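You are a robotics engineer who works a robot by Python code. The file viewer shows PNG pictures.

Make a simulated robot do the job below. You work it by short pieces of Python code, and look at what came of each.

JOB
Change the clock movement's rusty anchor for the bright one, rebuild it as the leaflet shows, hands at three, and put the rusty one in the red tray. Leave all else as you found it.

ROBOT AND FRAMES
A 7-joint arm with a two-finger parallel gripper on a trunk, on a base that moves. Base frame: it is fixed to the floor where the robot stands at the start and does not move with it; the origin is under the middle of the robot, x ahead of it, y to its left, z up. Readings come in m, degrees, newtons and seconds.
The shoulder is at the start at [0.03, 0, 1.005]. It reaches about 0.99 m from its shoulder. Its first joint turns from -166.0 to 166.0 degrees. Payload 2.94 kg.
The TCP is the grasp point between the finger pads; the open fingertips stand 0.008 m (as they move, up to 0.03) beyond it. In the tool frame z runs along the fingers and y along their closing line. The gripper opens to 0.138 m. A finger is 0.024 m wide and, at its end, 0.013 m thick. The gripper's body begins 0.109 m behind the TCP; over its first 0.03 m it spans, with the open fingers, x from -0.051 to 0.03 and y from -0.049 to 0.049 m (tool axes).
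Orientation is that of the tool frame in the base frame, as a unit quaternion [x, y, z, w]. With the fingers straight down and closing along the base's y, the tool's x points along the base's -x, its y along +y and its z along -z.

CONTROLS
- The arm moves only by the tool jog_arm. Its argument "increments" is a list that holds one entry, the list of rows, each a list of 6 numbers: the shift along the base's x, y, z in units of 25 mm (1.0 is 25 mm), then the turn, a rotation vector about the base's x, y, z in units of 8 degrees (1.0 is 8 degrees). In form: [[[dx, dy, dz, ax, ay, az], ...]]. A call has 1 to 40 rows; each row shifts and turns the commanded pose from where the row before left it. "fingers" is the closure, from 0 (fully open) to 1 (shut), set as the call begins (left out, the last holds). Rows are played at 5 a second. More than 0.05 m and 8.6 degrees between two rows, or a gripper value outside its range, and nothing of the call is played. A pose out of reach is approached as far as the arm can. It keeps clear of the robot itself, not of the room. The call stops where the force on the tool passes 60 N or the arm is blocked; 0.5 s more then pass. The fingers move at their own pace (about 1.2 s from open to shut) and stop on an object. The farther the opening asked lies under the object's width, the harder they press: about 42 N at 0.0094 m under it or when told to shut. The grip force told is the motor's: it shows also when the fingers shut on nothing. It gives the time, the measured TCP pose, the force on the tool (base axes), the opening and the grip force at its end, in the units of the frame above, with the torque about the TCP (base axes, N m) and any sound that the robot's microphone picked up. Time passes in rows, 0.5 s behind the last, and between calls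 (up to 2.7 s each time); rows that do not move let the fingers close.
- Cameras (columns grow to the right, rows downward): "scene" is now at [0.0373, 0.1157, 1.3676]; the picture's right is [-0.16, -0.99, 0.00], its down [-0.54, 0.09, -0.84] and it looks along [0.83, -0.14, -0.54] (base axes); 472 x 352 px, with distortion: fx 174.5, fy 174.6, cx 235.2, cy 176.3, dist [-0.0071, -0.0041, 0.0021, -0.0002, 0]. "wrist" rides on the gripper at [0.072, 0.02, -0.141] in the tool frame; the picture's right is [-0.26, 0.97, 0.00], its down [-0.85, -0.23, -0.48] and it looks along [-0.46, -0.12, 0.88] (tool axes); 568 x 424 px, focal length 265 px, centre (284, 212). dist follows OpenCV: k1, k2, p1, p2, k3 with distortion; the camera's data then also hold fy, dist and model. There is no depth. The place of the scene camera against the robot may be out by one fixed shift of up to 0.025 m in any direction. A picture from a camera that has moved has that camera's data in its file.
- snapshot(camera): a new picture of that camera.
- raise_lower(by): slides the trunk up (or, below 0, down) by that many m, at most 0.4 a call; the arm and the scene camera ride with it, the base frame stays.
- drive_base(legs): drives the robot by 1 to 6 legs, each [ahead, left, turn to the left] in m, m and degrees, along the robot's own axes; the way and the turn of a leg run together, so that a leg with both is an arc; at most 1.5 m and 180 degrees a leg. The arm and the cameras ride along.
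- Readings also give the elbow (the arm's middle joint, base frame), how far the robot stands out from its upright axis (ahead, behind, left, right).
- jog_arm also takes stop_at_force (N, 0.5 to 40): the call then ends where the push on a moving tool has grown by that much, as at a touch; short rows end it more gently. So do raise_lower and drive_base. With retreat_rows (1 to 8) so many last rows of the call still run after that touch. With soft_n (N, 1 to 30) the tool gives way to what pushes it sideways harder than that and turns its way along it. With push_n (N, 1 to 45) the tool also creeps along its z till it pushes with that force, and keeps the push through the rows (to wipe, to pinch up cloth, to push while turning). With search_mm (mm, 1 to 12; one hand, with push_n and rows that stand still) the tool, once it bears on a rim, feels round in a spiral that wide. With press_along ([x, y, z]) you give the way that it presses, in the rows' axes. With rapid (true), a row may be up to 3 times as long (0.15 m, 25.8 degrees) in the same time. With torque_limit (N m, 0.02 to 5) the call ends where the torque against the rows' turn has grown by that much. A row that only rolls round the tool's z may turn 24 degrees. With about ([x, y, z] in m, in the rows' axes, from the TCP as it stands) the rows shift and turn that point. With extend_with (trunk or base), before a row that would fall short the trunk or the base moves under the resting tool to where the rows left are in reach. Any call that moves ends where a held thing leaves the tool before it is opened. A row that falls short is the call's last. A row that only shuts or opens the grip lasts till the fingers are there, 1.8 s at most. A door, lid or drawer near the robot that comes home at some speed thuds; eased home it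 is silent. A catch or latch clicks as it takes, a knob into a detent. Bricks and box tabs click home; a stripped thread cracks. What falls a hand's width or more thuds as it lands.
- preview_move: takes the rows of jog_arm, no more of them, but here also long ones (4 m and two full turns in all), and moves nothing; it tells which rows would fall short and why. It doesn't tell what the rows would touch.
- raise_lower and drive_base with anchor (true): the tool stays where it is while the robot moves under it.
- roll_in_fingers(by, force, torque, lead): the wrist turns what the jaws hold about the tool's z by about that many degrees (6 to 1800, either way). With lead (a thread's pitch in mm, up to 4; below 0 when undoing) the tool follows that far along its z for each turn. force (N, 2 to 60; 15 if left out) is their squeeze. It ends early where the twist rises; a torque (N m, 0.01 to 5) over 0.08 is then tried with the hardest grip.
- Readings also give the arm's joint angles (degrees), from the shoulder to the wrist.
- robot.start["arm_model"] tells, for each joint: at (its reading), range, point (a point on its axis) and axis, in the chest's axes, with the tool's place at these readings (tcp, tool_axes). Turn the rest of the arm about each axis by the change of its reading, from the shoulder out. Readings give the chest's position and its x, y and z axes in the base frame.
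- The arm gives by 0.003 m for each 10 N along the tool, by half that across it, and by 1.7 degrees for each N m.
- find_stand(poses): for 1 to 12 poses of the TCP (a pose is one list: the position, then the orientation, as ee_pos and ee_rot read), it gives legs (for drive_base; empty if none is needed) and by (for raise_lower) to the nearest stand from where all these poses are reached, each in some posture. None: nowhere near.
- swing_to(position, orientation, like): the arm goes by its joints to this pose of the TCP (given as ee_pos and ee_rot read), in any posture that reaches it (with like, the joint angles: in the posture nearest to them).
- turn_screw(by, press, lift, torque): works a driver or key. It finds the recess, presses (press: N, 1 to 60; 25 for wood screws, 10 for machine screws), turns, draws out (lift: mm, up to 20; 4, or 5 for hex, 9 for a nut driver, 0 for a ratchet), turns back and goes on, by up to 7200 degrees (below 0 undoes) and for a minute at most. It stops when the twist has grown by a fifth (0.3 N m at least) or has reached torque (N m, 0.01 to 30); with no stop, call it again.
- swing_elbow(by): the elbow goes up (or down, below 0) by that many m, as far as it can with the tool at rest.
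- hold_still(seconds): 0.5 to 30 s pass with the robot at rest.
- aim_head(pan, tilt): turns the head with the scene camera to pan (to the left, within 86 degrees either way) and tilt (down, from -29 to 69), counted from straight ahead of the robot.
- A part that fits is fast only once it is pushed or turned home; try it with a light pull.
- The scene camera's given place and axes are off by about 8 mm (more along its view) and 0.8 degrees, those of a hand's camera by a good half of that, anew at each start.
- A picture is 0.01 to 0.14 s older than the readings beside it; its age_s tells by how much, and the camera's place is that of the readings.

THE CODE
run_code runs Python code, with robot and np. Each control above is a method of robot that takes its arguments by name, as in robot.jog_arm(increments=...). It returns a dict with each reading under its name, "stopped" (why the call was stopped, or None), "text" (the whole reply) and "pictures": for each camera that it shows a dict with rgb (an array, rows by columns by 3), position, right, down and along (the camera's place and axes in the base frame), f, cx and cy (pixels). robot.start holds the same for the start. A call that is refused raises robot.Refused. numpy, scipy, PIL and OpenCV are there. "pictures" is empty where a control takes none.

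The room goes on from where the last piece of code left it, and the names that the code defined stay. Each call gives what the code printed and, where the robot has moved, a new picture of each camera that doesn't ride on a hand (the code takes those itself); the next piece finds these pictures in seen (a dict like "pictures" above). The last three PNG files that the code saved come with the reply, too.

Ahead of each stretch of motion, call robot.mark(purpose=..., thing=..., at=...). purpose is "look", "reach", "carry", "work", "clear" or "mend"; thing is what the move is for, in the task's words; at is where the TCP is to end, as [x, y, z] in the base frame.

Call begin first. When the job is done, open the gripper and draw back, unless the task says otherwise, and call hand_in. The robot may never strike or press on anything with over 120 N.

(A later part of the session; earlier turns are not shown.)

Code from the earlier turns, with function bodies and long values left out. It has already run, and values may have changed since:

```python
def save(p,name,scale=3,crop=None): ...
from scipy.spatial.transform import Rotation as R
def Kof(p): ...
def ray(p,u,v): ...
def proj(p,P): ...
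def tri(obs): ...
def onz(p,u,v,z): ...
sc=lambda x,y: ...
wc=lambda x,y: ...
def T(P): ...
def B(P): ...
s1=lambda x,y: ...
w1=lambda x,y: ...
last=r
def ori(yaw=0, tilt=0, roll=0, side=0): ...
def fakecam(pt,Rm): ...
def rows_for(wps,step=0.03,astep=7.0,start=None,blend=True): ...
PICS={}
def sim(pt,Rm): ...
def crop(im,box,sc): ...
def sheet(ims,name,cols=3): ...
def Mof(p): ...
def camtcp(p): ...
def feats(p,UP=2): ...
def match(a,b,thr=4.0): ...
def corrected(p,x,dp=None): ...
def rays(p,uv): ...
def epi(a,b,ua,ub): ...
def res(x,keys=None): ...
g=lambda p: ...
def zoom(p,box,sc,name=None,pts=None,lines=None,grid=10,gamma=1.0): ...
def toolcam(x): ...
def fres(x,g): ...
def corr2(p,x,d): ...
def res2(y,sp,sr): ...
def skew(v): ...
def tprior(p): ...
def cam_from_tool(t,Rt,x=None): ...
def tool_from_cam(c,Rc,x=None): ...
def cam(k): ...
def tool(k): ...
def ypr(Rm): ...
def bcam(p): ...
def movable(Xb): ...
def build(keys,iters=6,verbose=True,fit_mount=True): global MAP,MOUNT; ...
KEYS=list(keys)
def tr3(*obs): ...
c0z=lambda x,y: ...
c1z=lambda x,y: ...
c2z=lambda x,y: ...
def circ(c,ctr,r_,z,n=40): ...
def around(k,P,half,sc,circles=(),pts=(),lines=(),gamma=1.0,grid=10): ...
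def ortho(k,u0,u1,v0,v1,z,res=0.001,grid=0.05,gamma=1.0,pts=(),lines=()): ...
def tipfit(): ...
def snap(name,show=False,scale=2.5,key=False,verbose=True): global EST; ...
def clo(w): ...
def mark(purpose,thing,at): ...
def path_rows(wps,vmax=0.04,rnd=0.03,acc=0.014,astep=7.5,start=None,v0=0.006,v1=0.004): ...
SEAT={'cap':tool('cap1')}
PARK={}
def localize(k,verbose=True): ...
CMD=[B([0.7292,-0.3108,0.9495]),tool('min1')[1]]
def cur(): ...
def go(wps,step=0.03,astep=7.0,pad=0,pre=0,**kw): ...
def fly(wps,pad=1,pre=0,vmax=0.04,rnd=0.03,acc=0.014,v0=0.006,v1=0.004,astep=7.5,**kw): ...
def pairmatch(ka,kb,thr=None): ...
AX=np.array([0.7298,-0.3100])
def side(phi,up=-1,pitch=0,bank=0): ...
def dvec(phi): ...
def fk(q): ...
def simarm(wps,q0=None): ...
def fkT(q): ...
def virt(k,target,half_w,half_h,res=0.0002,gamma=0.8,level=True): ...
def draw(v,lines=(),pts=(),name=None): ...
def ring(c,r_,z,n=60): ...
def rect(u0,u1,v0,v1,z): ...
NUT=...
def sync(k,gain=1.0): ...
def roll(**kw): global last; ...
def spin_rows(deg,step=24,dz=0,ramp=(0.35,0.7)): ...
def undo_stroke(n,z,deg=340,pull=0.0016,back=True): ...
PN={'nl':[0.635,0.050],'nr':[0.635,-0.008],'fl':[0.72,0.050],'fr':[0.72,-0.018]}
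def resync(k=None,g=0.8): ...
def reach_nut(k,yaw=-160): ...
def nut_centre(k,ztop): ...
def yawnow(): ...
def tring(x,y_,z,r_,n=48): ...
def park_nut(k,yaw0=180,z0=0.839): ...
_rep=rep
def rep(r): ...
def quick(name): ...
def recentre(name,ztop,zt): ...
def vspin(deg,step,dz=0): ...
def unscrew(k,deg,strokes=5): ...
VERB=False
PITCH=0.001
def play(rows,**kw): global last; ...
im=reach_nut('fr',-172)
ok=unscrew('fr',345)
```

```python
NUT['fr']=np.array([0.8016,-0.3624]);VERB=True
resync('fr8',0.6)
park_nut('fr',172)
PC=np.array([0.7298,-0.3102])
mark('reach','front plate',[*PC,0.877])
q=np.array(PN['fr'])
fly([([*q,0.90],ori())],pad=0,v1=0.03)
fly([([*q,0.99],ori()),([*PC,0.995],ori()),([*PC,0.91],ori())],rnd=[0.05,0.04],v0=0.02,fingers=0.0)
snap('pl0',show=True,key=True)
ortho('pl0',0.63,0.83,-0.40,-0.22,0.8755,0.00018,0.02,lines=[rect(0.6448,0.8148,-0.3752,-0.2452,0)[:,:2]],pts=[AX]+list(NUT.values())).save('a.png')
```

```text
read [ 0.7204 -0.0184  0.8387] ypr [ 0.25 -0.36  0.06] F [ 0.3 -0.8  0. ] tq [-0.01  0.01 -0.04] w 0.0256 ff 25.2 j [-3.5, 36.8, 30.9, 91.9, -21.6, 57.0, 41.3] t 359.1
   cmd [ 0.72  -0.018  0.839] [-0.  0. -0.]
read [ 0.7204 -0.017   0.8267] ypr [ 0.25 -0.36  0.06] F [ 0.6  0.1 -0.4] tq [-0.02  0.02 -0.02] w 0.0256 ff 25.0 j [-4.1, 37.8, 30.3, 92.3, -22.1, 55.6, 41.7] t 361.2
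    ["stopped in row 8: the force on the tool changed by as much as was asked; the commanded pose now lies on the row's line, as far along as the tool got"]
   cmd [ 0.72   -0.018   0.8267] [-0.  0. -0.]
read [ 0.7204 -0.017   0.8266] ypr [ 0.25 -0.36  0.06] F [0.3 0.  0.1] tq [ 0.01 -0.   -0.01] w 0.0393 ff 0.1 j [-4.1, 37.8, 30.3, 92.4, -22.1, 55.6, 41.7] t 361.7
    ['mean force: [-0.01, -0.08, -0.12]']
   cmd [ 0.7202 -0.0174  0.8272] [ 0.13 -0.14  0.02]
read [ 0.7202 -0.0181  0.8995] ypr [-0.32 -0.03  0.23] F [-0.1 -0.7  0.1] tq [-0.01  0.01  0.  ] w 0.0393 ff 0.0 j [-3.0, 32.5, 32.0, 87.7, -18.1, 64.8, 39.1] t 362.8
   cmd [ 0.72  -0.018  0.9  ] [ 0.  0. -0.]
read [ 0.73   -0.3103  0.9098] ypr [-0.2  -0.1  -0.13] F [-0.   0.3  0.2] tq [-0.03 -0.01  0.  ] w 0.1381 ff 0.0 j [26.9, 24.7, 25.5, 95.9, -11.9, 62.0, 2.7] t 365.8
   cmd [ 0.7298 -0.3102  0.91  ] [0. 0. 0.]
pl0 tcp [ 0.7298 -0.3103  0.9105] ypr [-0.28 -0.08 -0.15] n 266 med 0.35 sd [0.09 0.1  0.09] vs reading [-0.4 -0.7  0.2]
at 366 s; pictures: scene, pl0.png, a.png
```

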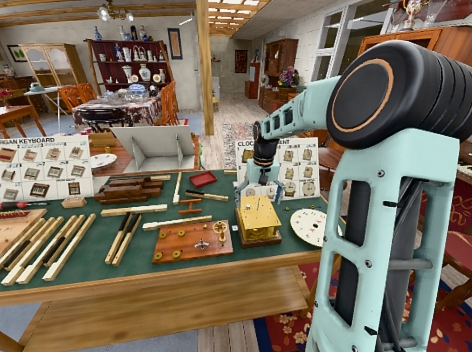

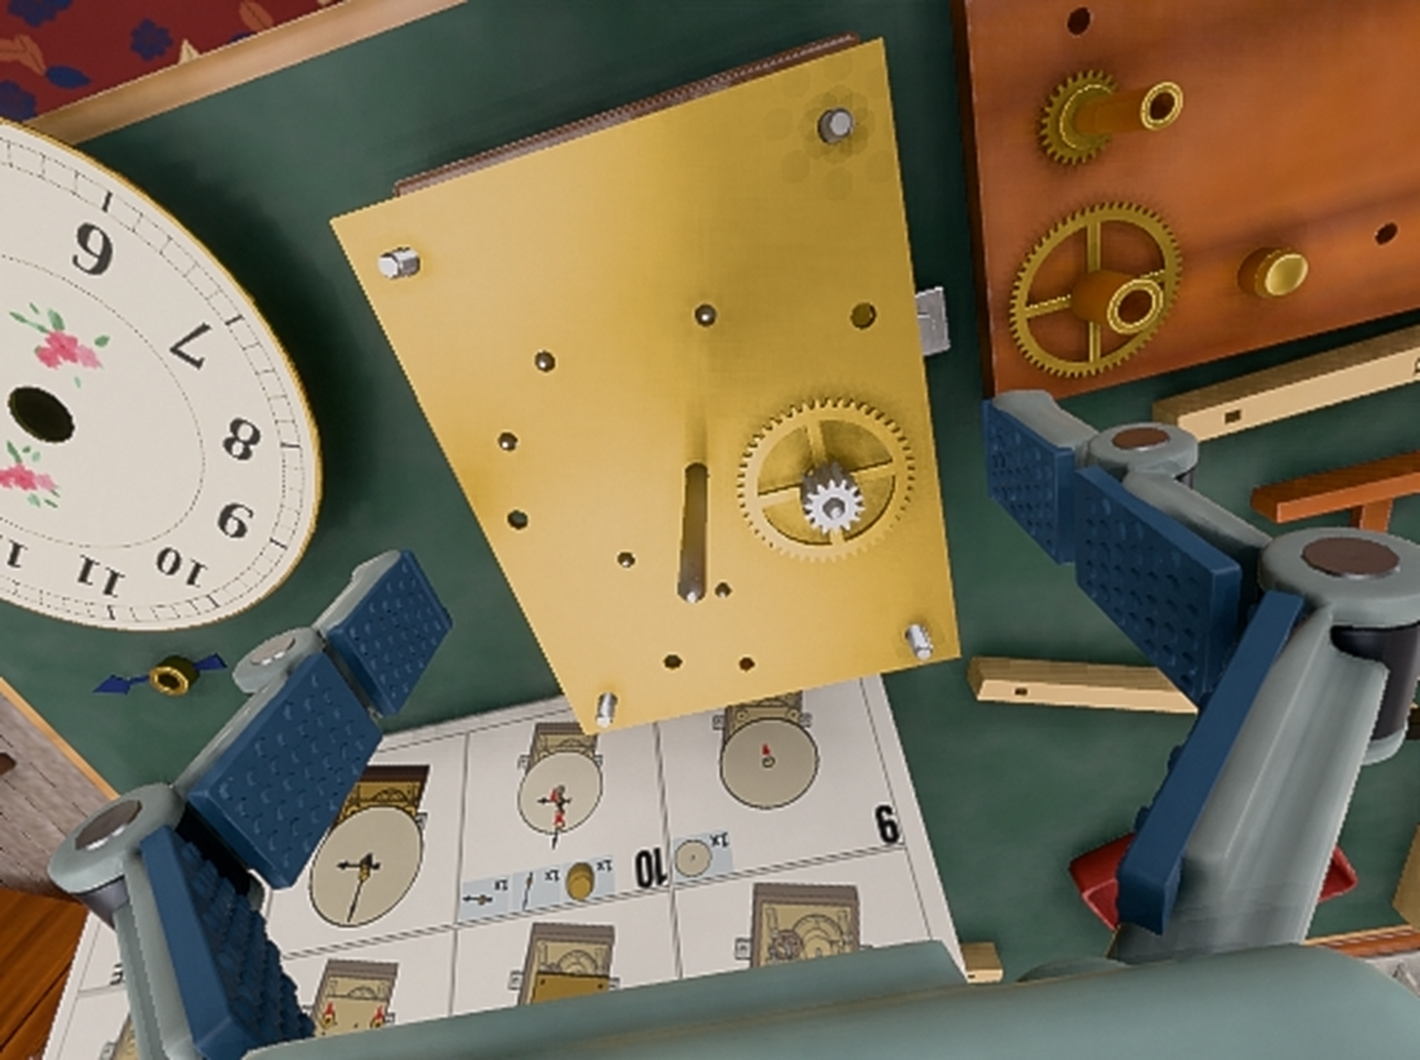

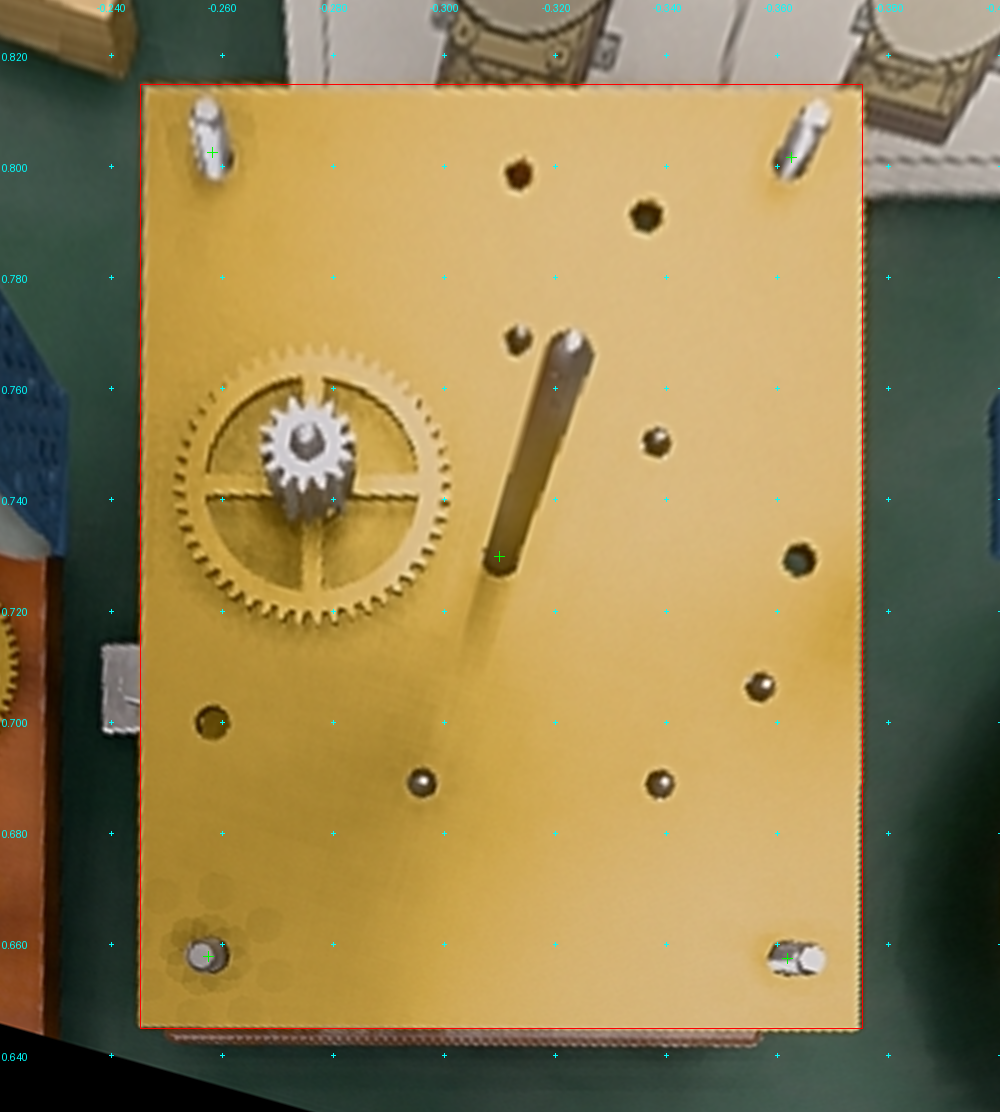

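```python
build(KEYS)
PC=np.array([0.7296,-0.3103]);sync('pl0')
fly([([*PC,0.877],ori())],vmax=0.01,stop_at_force=5)
snap('pl1')
go([],pad=3,fingers=clo(0.118))
snap('pl2',show=True); SEAT['pl']=(T(CMD[0]),CMD[1],tool('pl2'))
```

```text
landmarks 3243 obs 9447 med 0.105 mount [ 3.8665 -1.486   5.2674] [ 0.4907 -0.017   0.3892] cam in tool [ 0.0698  0.0229 -0.1357] sd [0.3003 0.4522 0.5117]
read [ 0.7296 -0.3131  0.8765] ypr [-0.2  -0.1  -0.13] F [-0.   0.9  0.4] tq [ 0.02 -0.02  0.  ] w 0.1381 ff 0.1 j [27.9, 27.1, 26.7, 98.7, -14.2, 57.4, 4.4] t 367.7
   cmd [ 0.7296 -0.3103  0.877 ] [0. 0. 0.]
pl1 tcp [ 0.7285 -0.311   0.8774] ypr [-0.28 -0.09 -0.14] n 252 med 0.5 sd [0.09 0.09 0.09] vs reading [-0.6  1.1 -0. ]
read [ 0.7297 -0.3127  0.8769] ypr [-0.2  0.   0. ] F [0.3 2.3 1.1] tq [-0.4  -0.07  0.03] w 0.1294 ff 41.9 j [28.0, 27.1, 26.7, 98.7, -14.1, 57.4, 4.3] t 368.8
    ['mean force: [-0.39, 1.05, 0.77]']
   cmd [ 0.7296 -0.3103  0.877 ] [0. 0. 0.]
pl2 tcp [ 0.7285 -0.3108  0.8777] ypr [-0.27 -0.08 -0.13] n 243 med 0.49 sd [0.09 0.09 0.09] vs reading [-1.1  1.1 -0.3]
at 369 s; pictures: scene, pl2.png
```

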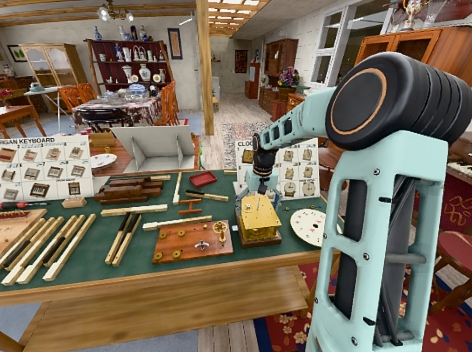

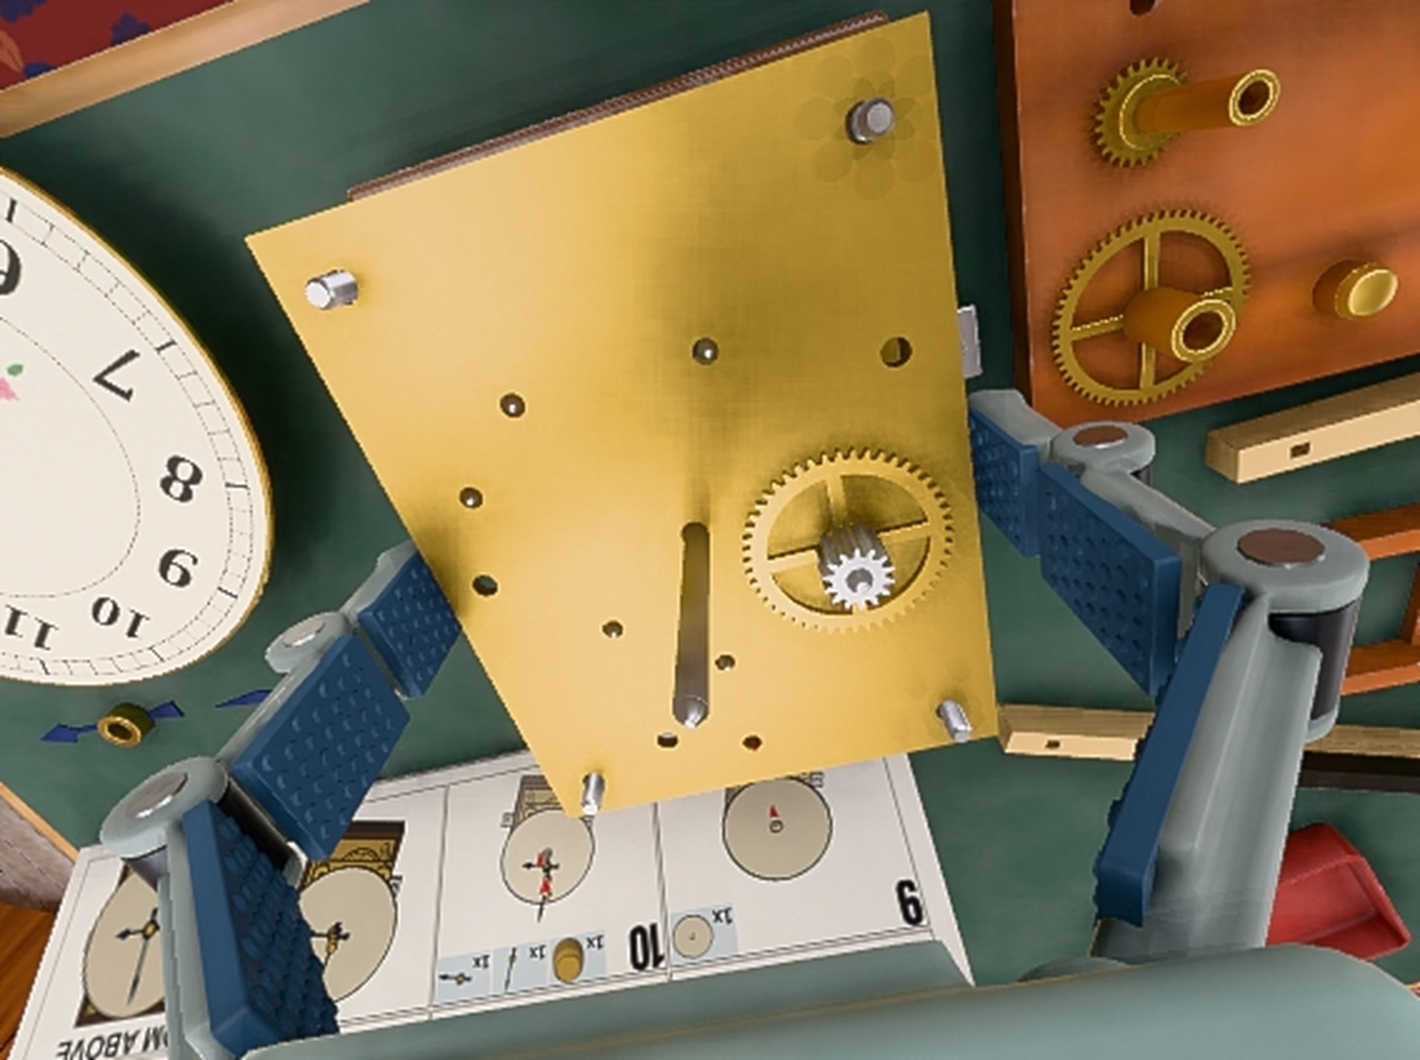

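```python
mark('work','front plate',[*PC,0.96])
go([([*PC,0.893],ori())],step=0.002,stop_at_force=18,pad=2)
snap('pl3',show=True)
zoom(seen['scene'] if False else robot.snapshot(camera='scene')['pictures']['scene'],(225,180,295,255),12,'b.png',gamma=0.8)
```

```text
read [ 0.729  -0.3102  0.8897] ypr [-0.2  -0.08 -0.24] F [-1.8  0.5 -7.9] tq [0.01 0.03 0.02] w 0.1294 ff 42.1 j [28.0, 26.2, 26.9, 97.7, -13.6, 59.3, 4.0] t 371.0
    ['mean force: [-1.29, -0.47, -7.36]']
   cmd [ 0.7296 -0.3103  0.893 ] [0. 0. 0.]
pl3 tcp [ 0.7292 -0.3105  0.8904] ypr [-0.32 -0.08 -0.19] n 268 med 0.41 sd [0.08 0.08 0.09] vs reading [ 0.2 -0.5 -0.3]
at 371 s; pictures: scene, pl3.png, b.png
```

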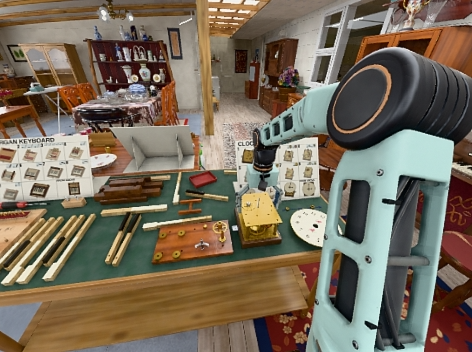

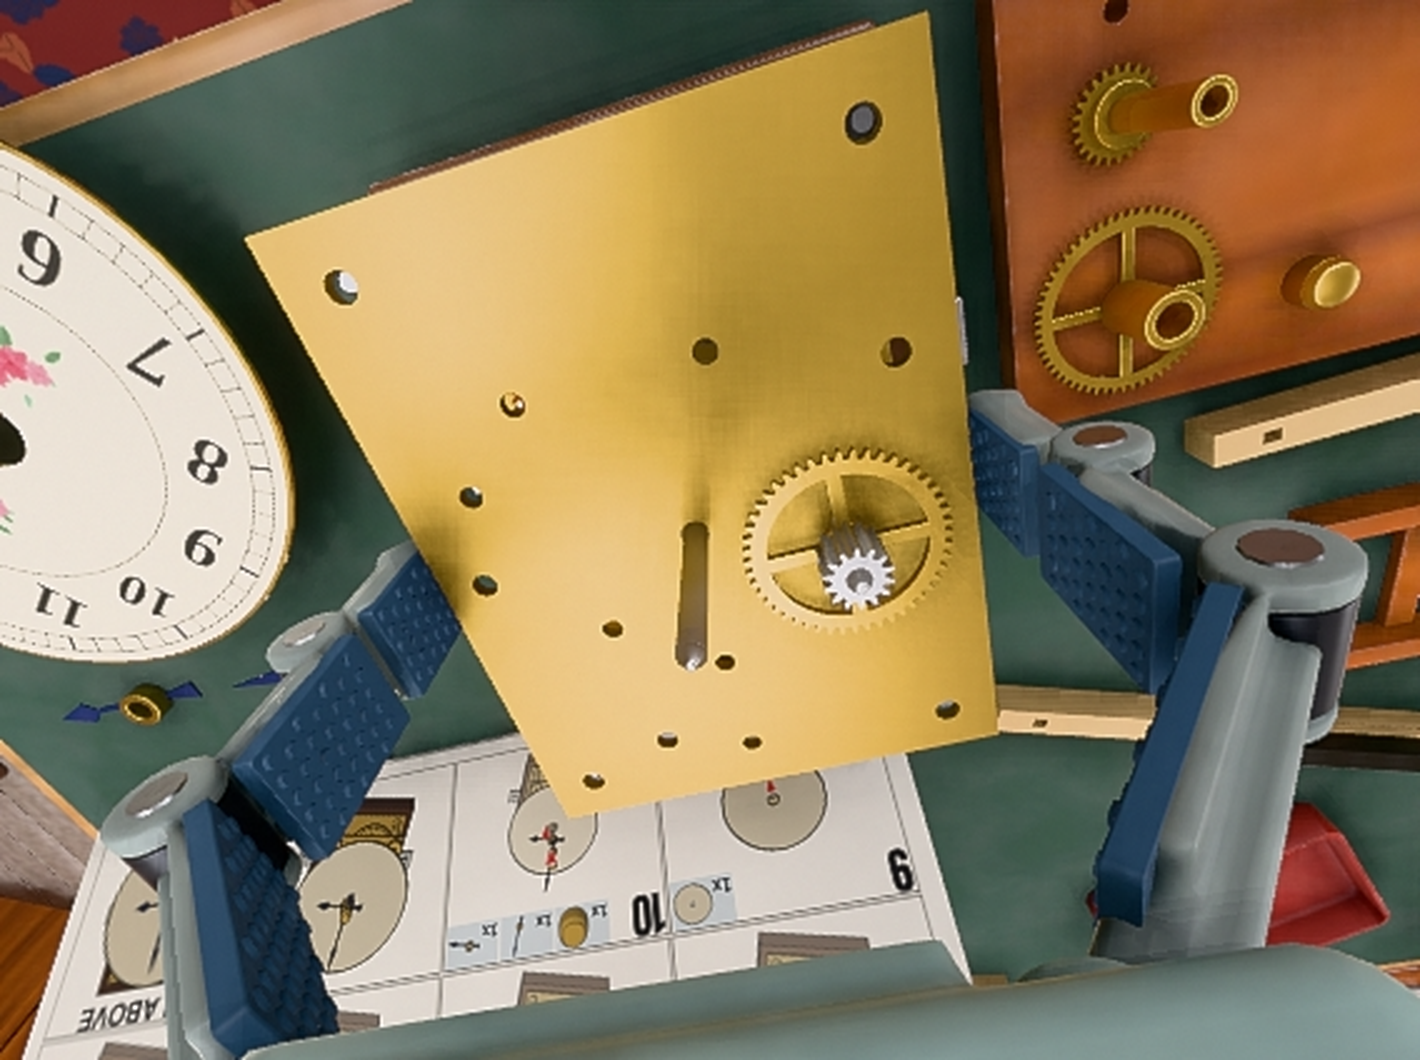

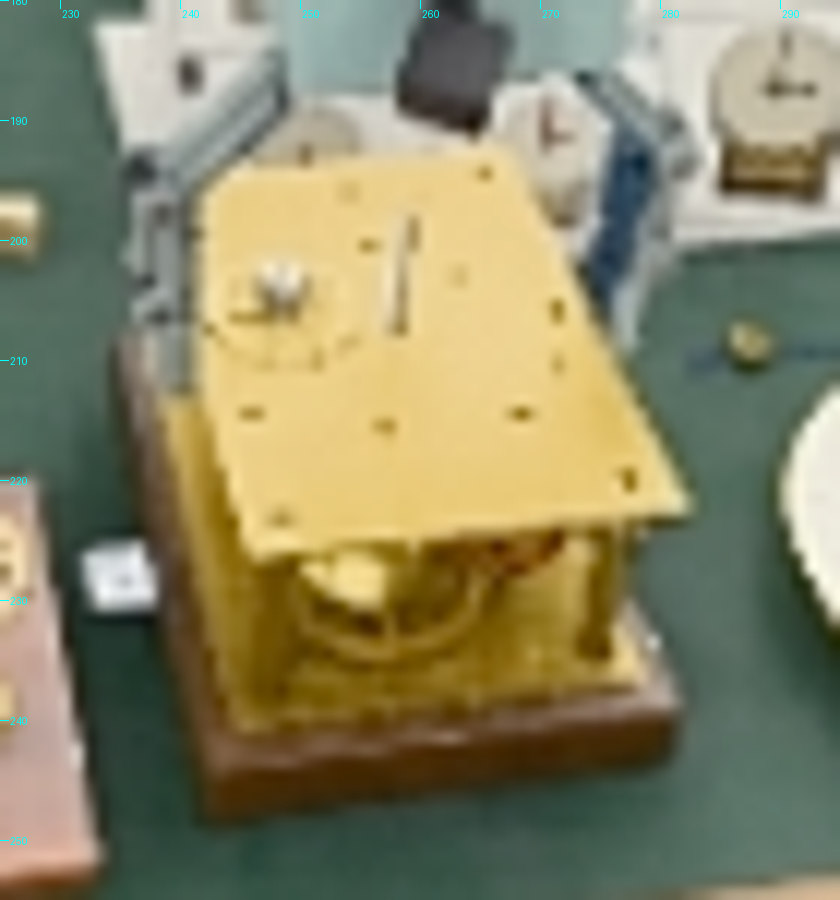

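```python
im1=around('pl3',[*AX,0.925],30,12,pts=[[*AX,0.938]])
go([([*PC,0.925],ori())],step=0.005,stop_at_force=5,pad=2)
snap('pl4')
sheet([im1,around('pl4',[*AX,0.925],30,12,pts=[[*AX,0.938]])],'a.png',2)
```

```text
read [ 0.7307 -0.3104  0.9248] ypr [-0.2   0.03 -0.23] F [ 0.1 -0.1 -7.3] tq [0.01 0.03 0.01] w 0.1294 ff 41.9 j [28.3, 23.9, 27.3, 94.9, -12.1, 64.0, 2.8] t 373.0
    ['mean force: [0.13, 0.03, -7.05]']
   cmd [ 0.7296 -0.3103  0.925 ] [0. 0. 0.]
pl4 tcp [ 0.7294 -0.3108  0.9238] ypr [-0.29 -0.03 -0.18] n 471 med 0.32 sd [0.05 0.06 0.05] vs reading [-0.  -0.1 -0.4]
at 373 s; pictures: scene, a.png
```

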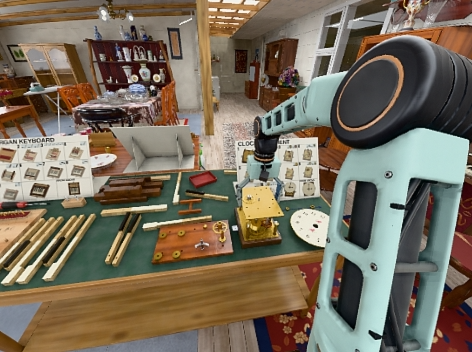

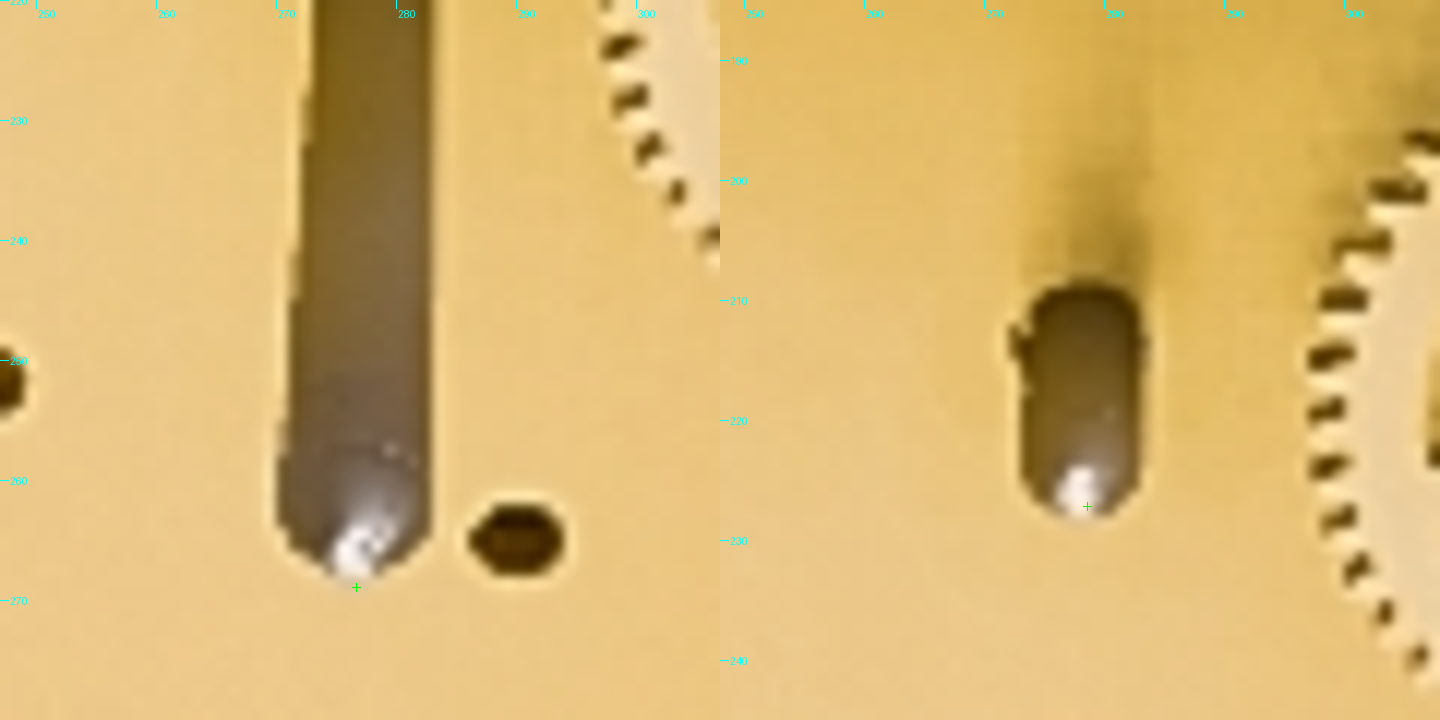

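```python
ppl=[0.688,0.024]
mark('carry','front plate',[*ppl,0.813])
go([([*PC,0.95],ori())],step=0.007)
fly([([*PC,0.99],ori()),([*ppl,0.975],ori()),([*ppl,0.826],ori())],rnd=[0.025,0.05],vmax=0.035,acc=0.01,pad=2)
snap('pl5',show=True)
```

```text
read [ 0.7291 -0.3102  0.9497] ypr [-0.2  -0.08 -0.24] F [ 1.1 -0.2 -8.5] tq [-0.06  0.05  0.01] w 0.1294 ff 42.0 j [28.4, 22.4, 27.5, 92.5, -11.1, 67.7, 2.1] t 374.3
   cmd [ 0.7296 -0.3103  0.95  ] [0. 0. 0.]
read [0.6864 0.0244 0.8265] ypr [0.14 0.   0.  ] F [-0.3  0.1 -7.4] tq [-0.04  0.05  0.  ] w 0.1294 ff 42.2 j [-8.5, 37.0, 31.6, 94.4, -22.6, 55.1, 48.2] t 378.1
    ['mean force: [0.25, -0.33, -8.05]']
   cmd [0.688 0.024 0.826] [0. 0. 0.]
pl5 tcp [0.6866 0.0244 0.826 ] ypr [0.05 0.02 0.03] n 56 med 0.5 sd [0.46 0.38 0.42] vs reading [-0.5 -0.4 -0.3]
   weak -> readings [0.6871 0.0248 0.8263] [ 0.08  0.01 -0.  ]
at 378 s; pictures: scene, pl5.png
```

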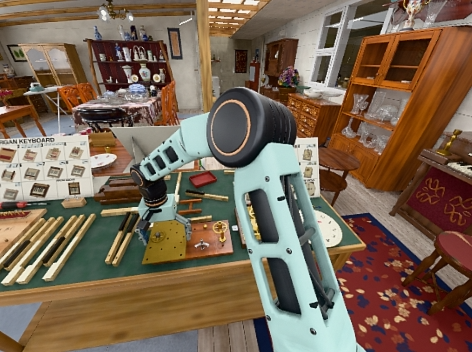

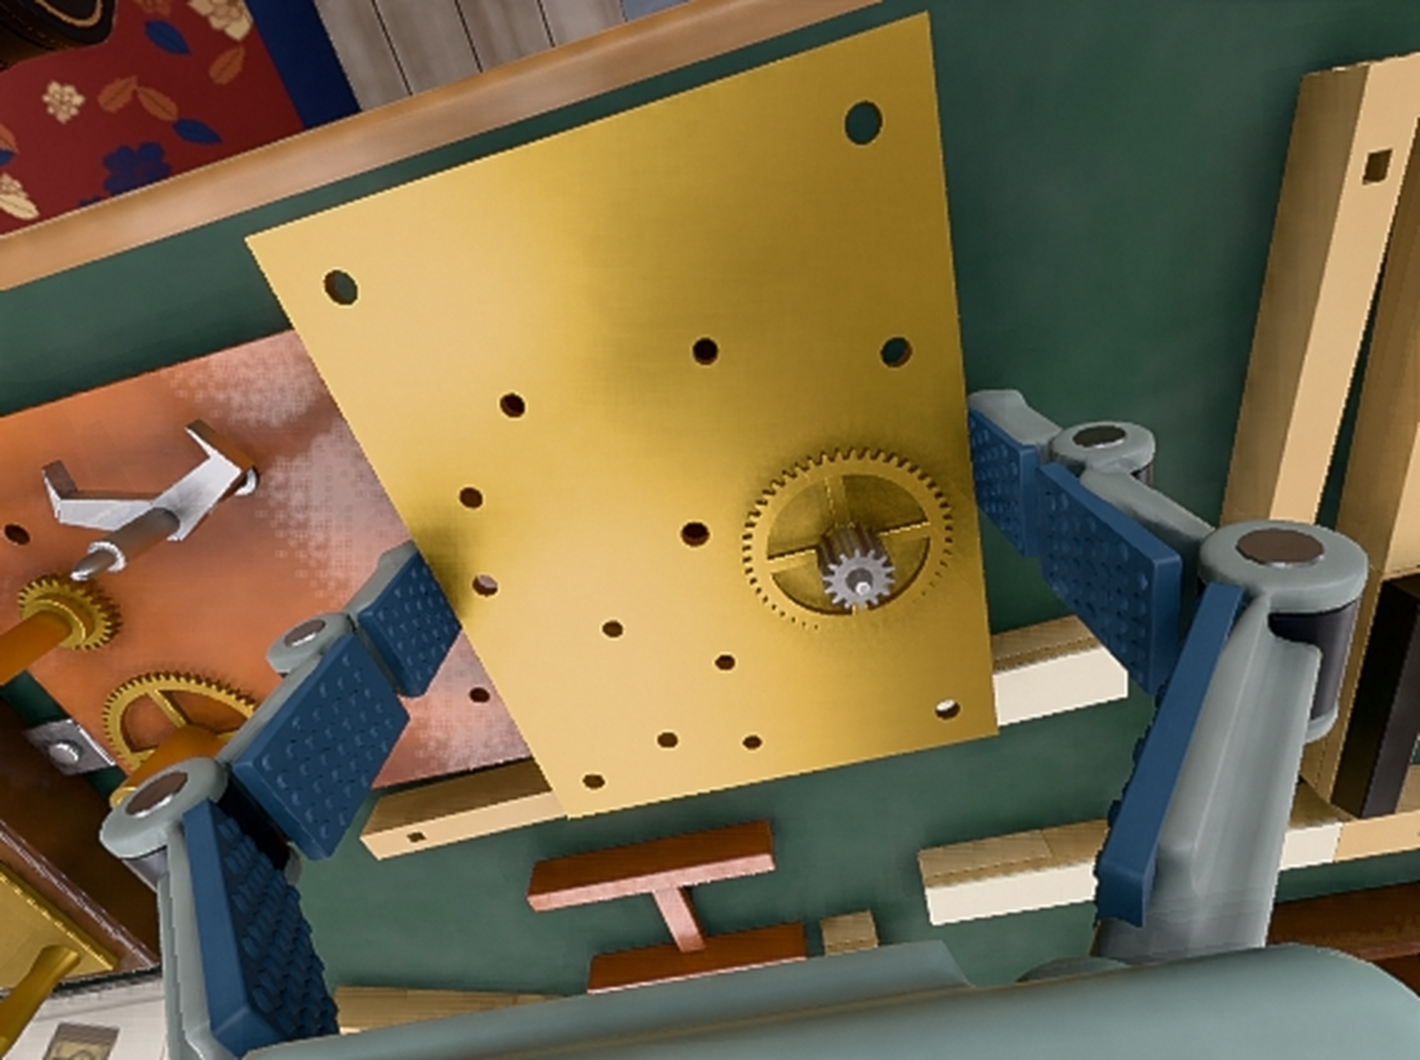

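```python
go([([*ppl,0.806],ori())],step=0.0018,stop_at_force=8)
snap('pl6')
```

```text
read [0.6878 0.0229 0.8153] ypr [ 0.14 -0.1  -0.13] F [-0.6 -0.  -4.1] tq [ 0.03 -0.05  0.  ] w 0.1294 ff 41.7 j [-9.0, 37.9, 30.8, 94.8, -23.2, 53.7, 48.6] t 380.8
    ["stopped in row 11: the force on the tool changed by as much as was asked; the commanded pose now lies on the row's line, as far along as the tool got"]
   cmd [0.688  0.024  0.8153] [0. 0. 0.]
pl6 tcp [0.6871 0.0239 0.8144] ypr [ 0.09 -0.11 -0.03] n 56 med 0.73 sd [0.45 0.31 0.35] vs reading [ 0.   0.6 -0.1]
   weak -> readings [0.6871 0.0233 0.8145] [ 0.09 -0.1  -0.07]
at 381 s; pictures: scene
```

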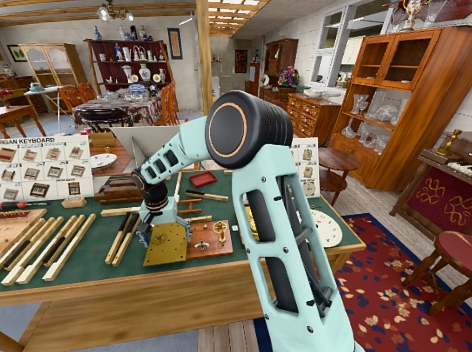

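```python
go([([*ppl,0.814],ori())],pad=1)
PARK['pl']=(T(CMD[0]),CMD[1],tool('pl6'))
mark('clear','front plate',[*ppl,0.86])
go([],pad=1,fingers=0.0)
snap('pl7')
AN=np.array([0.7987,-0.3133])
fly([([*ppl,0.87],ori())],pad=0,v1=0.03)
mark('reach','rusty anchor',[*AN,0.89])
fly([([*ppl,0.97],ori()),([0.75,-0.22,1.0],ori()),([0.78,-0.305,0.985],ori())],rnd=[0.05,0.04],v0=0.02,fingers=clo(0.028))
snap('an0',show=True,key=True)
zoom(PICS['pl7'],(0,0,568,424),2,'b.png',grid=0)
ortho('an0',0.63,0.83,-0.40,-0.22,0.871,0.00018,0.02).save('a.png')
```

```text
read [0.6879 0.023  0.8153] ypr [ 0.14 -0.1  -0.13] F [-1.  -1.4 -2.8] tq [-0.2  -0.14 -0.04] w 0.1294 ff 42.0 j [-9.0, 38.0, 30.8, 94.8, -23.2, 53.6, 48.6] t 381.2
   cmd [0.688 0.024 0.814] [0. 0. 0.]
read [0.6876 0.0231 0.8132] ypr [ 0.14 -0.23 -0.03] F [-0.3 -0.4  0.5] tq [0.01 0.01 0.04] w 0.1379 ff 0.0 j [-9.1, 38.1, 30.7, 94.7, -23.3, 53.6, 48.7] t 381.8
    ['mean force: [-0.46, -0.29, -0.95]']
   cmd [0.688 0.024 0.814] [0. 0. 0.]
pl7 tcp [0.6872 0.0237 0.8141] ypr [ 0.06 -0.17 -0.02] n 48 med 0.73 sd [0.45 0.29 0.35] vs reading [-0.9  0.1  0.1]
   weak -> readings [0.6881 0.0235 0.8139] [ 0.1  -0.23 -0.04]
read [0.6861 0.0247 0.8689] ypr [ 0.14 -0.24  0.08] F [ 0.2 -0.4  0.5] tq [0.01 0.02 0.03] w 0.1379 ff 0.1 j [-8.1, 33.4, 32.4, 92.2, -20.1, 60.1, 46.4] t 382.9
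   cmd [0.688 0.024 0.87 ] [0. 0. 0.]
read [ 0.7795 -0.3053  0.9837] ypr [-0.2  -0.13  0.1 ] F [ 0.1 -0.4  0.6] tq [-0.02  0.01 -0.02] w 0.0273 ff 0.0 j [24.0, 29.3, 26.8, 76.7, -13.0, 77.0, 3.3] t 385.9
   cmd [ 0.78  -0.305  0.985] [0. 0. 0.]
an0 tcp [ 0.7794 -0.3047  0.984 ] ypr [-0.27 -0.09  0.09] n 673 med 0.4 sd [0.07 0.05 0.07] vs reading [-0.4  0.4  0.4]
at 386 s; pictures: scene, an0.png, b.png, a.png
```

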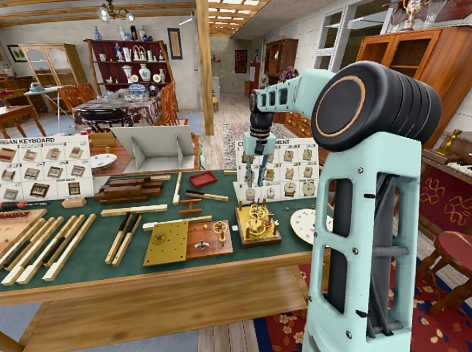

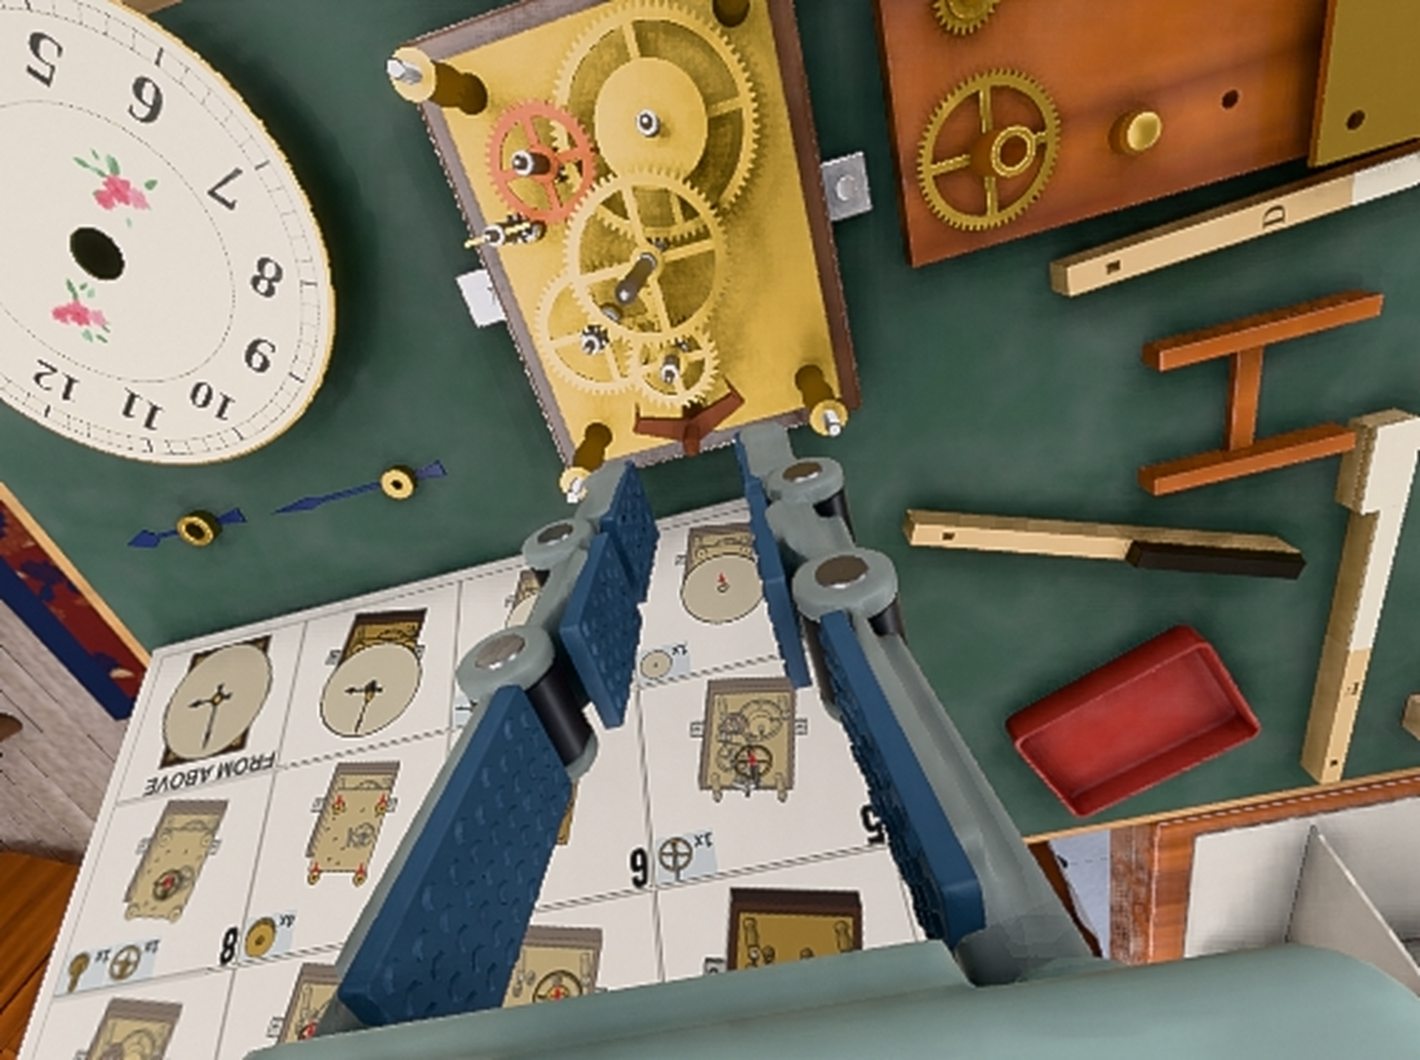

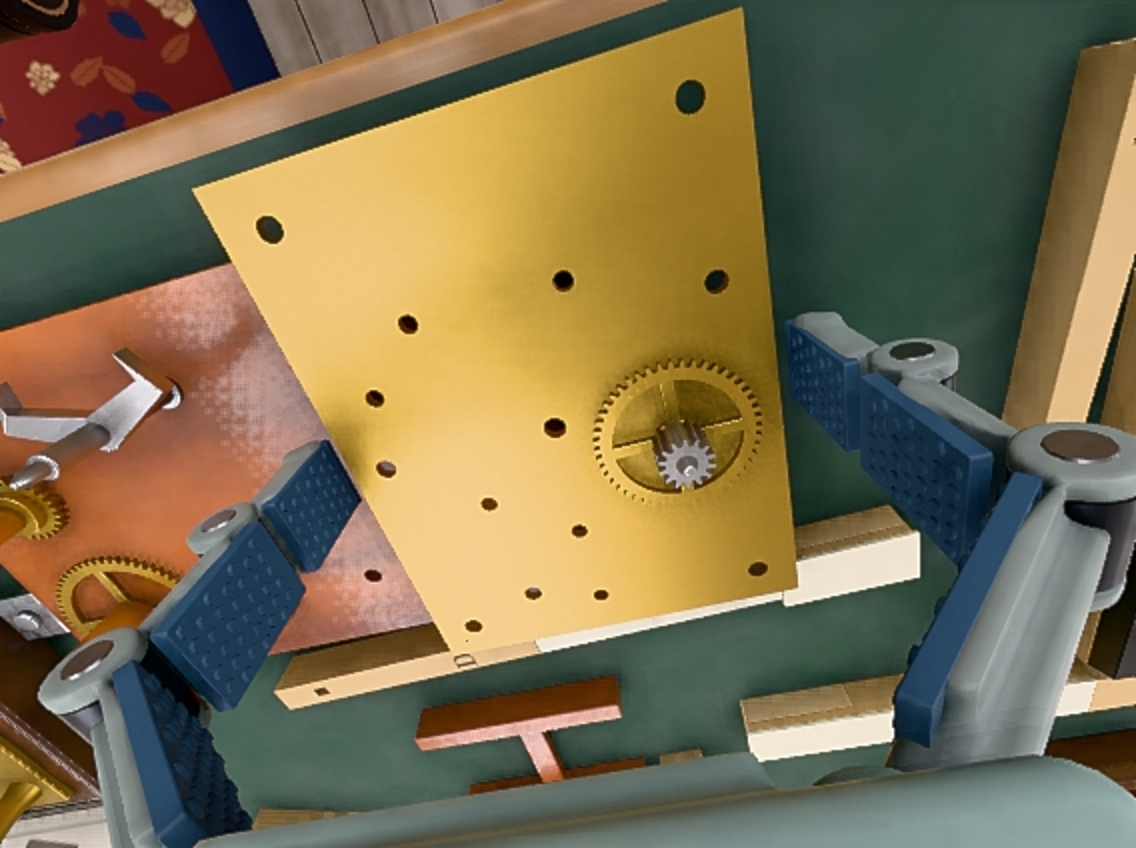

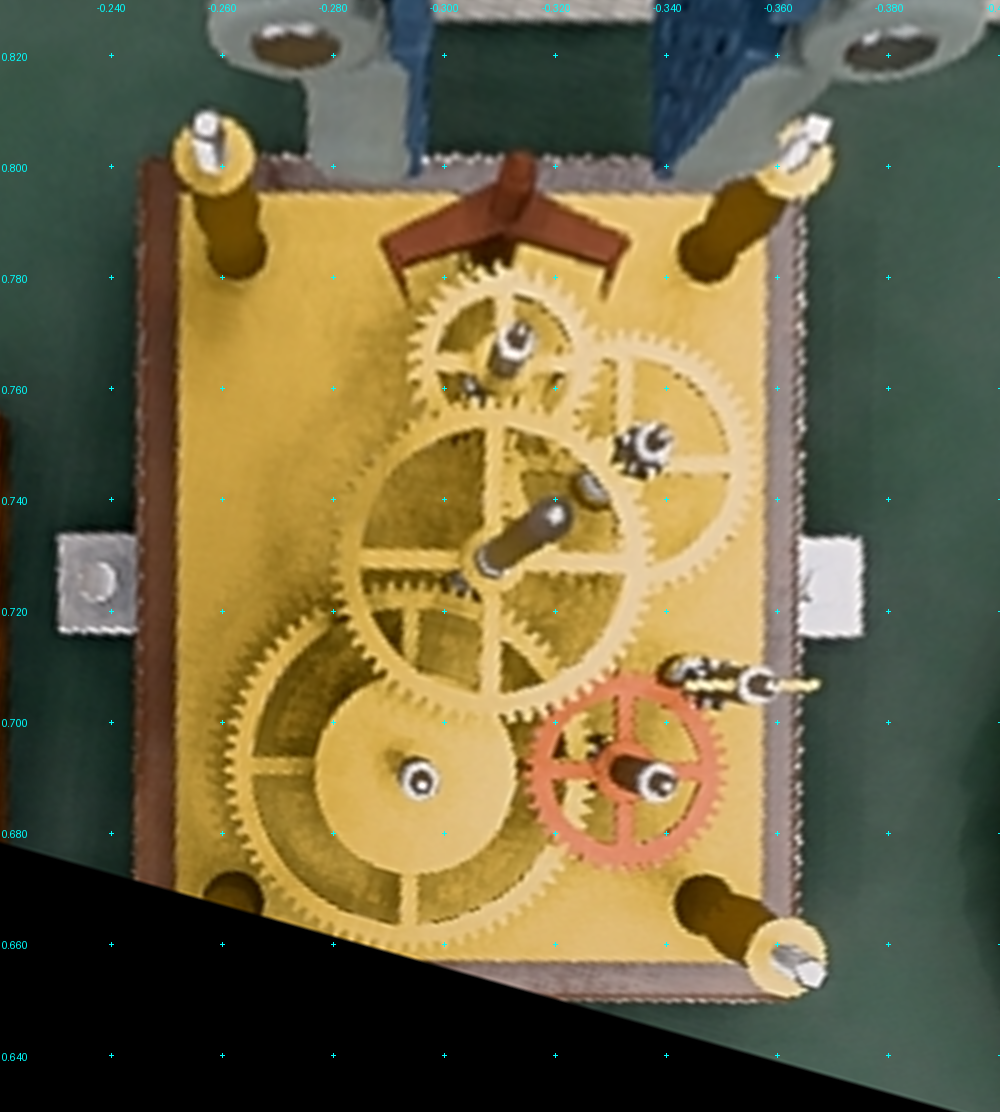

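```python
build(KEYS)
BR=np.array([0.6495,-0.0935])
zs=[0.826,0.84,0.852,0.871,0.878]
v=virt('d1',[*AN,0.85],0.04,0.04,0.0001,gamma=0.6);i1=draw(v,pts=[[*AN,z] for z in zs])
i2=around('an0',[*AN,0.86],30,13,pts=[[*AN,z] for z in zs],gamma=0.8)
zb=[0.795,0.809,0.821,0.84,0.847]
sheet([i1,i2],'a.png',2)
sheet([around('cp4',[*BR,0.825],50,8,pts=[[*BR,z] for z in zb]),around('pl7',[*BR,0.825],50,8,pts=[[*BR,z] for z in zb]),around('nl3',[*BR,0.825],33,12,pts=[[*BR,z] for z in zb]),around('nr_p1',[*BR,0.825],66,6,pts=[[*BR,z] for z in zb])],'b.png',2)
```

```text
landmarks 3580 obs 10755 med 0.108 mount [ 3.887  -1.5297  5.2869] [ 0.4891 -0.0159  0.3928] cam in tool [ 0.0699  0.0229 -0.1356] sd [0.2968 0.4405 0.5057]
at 386 s; pictures: a.png, b.png
```

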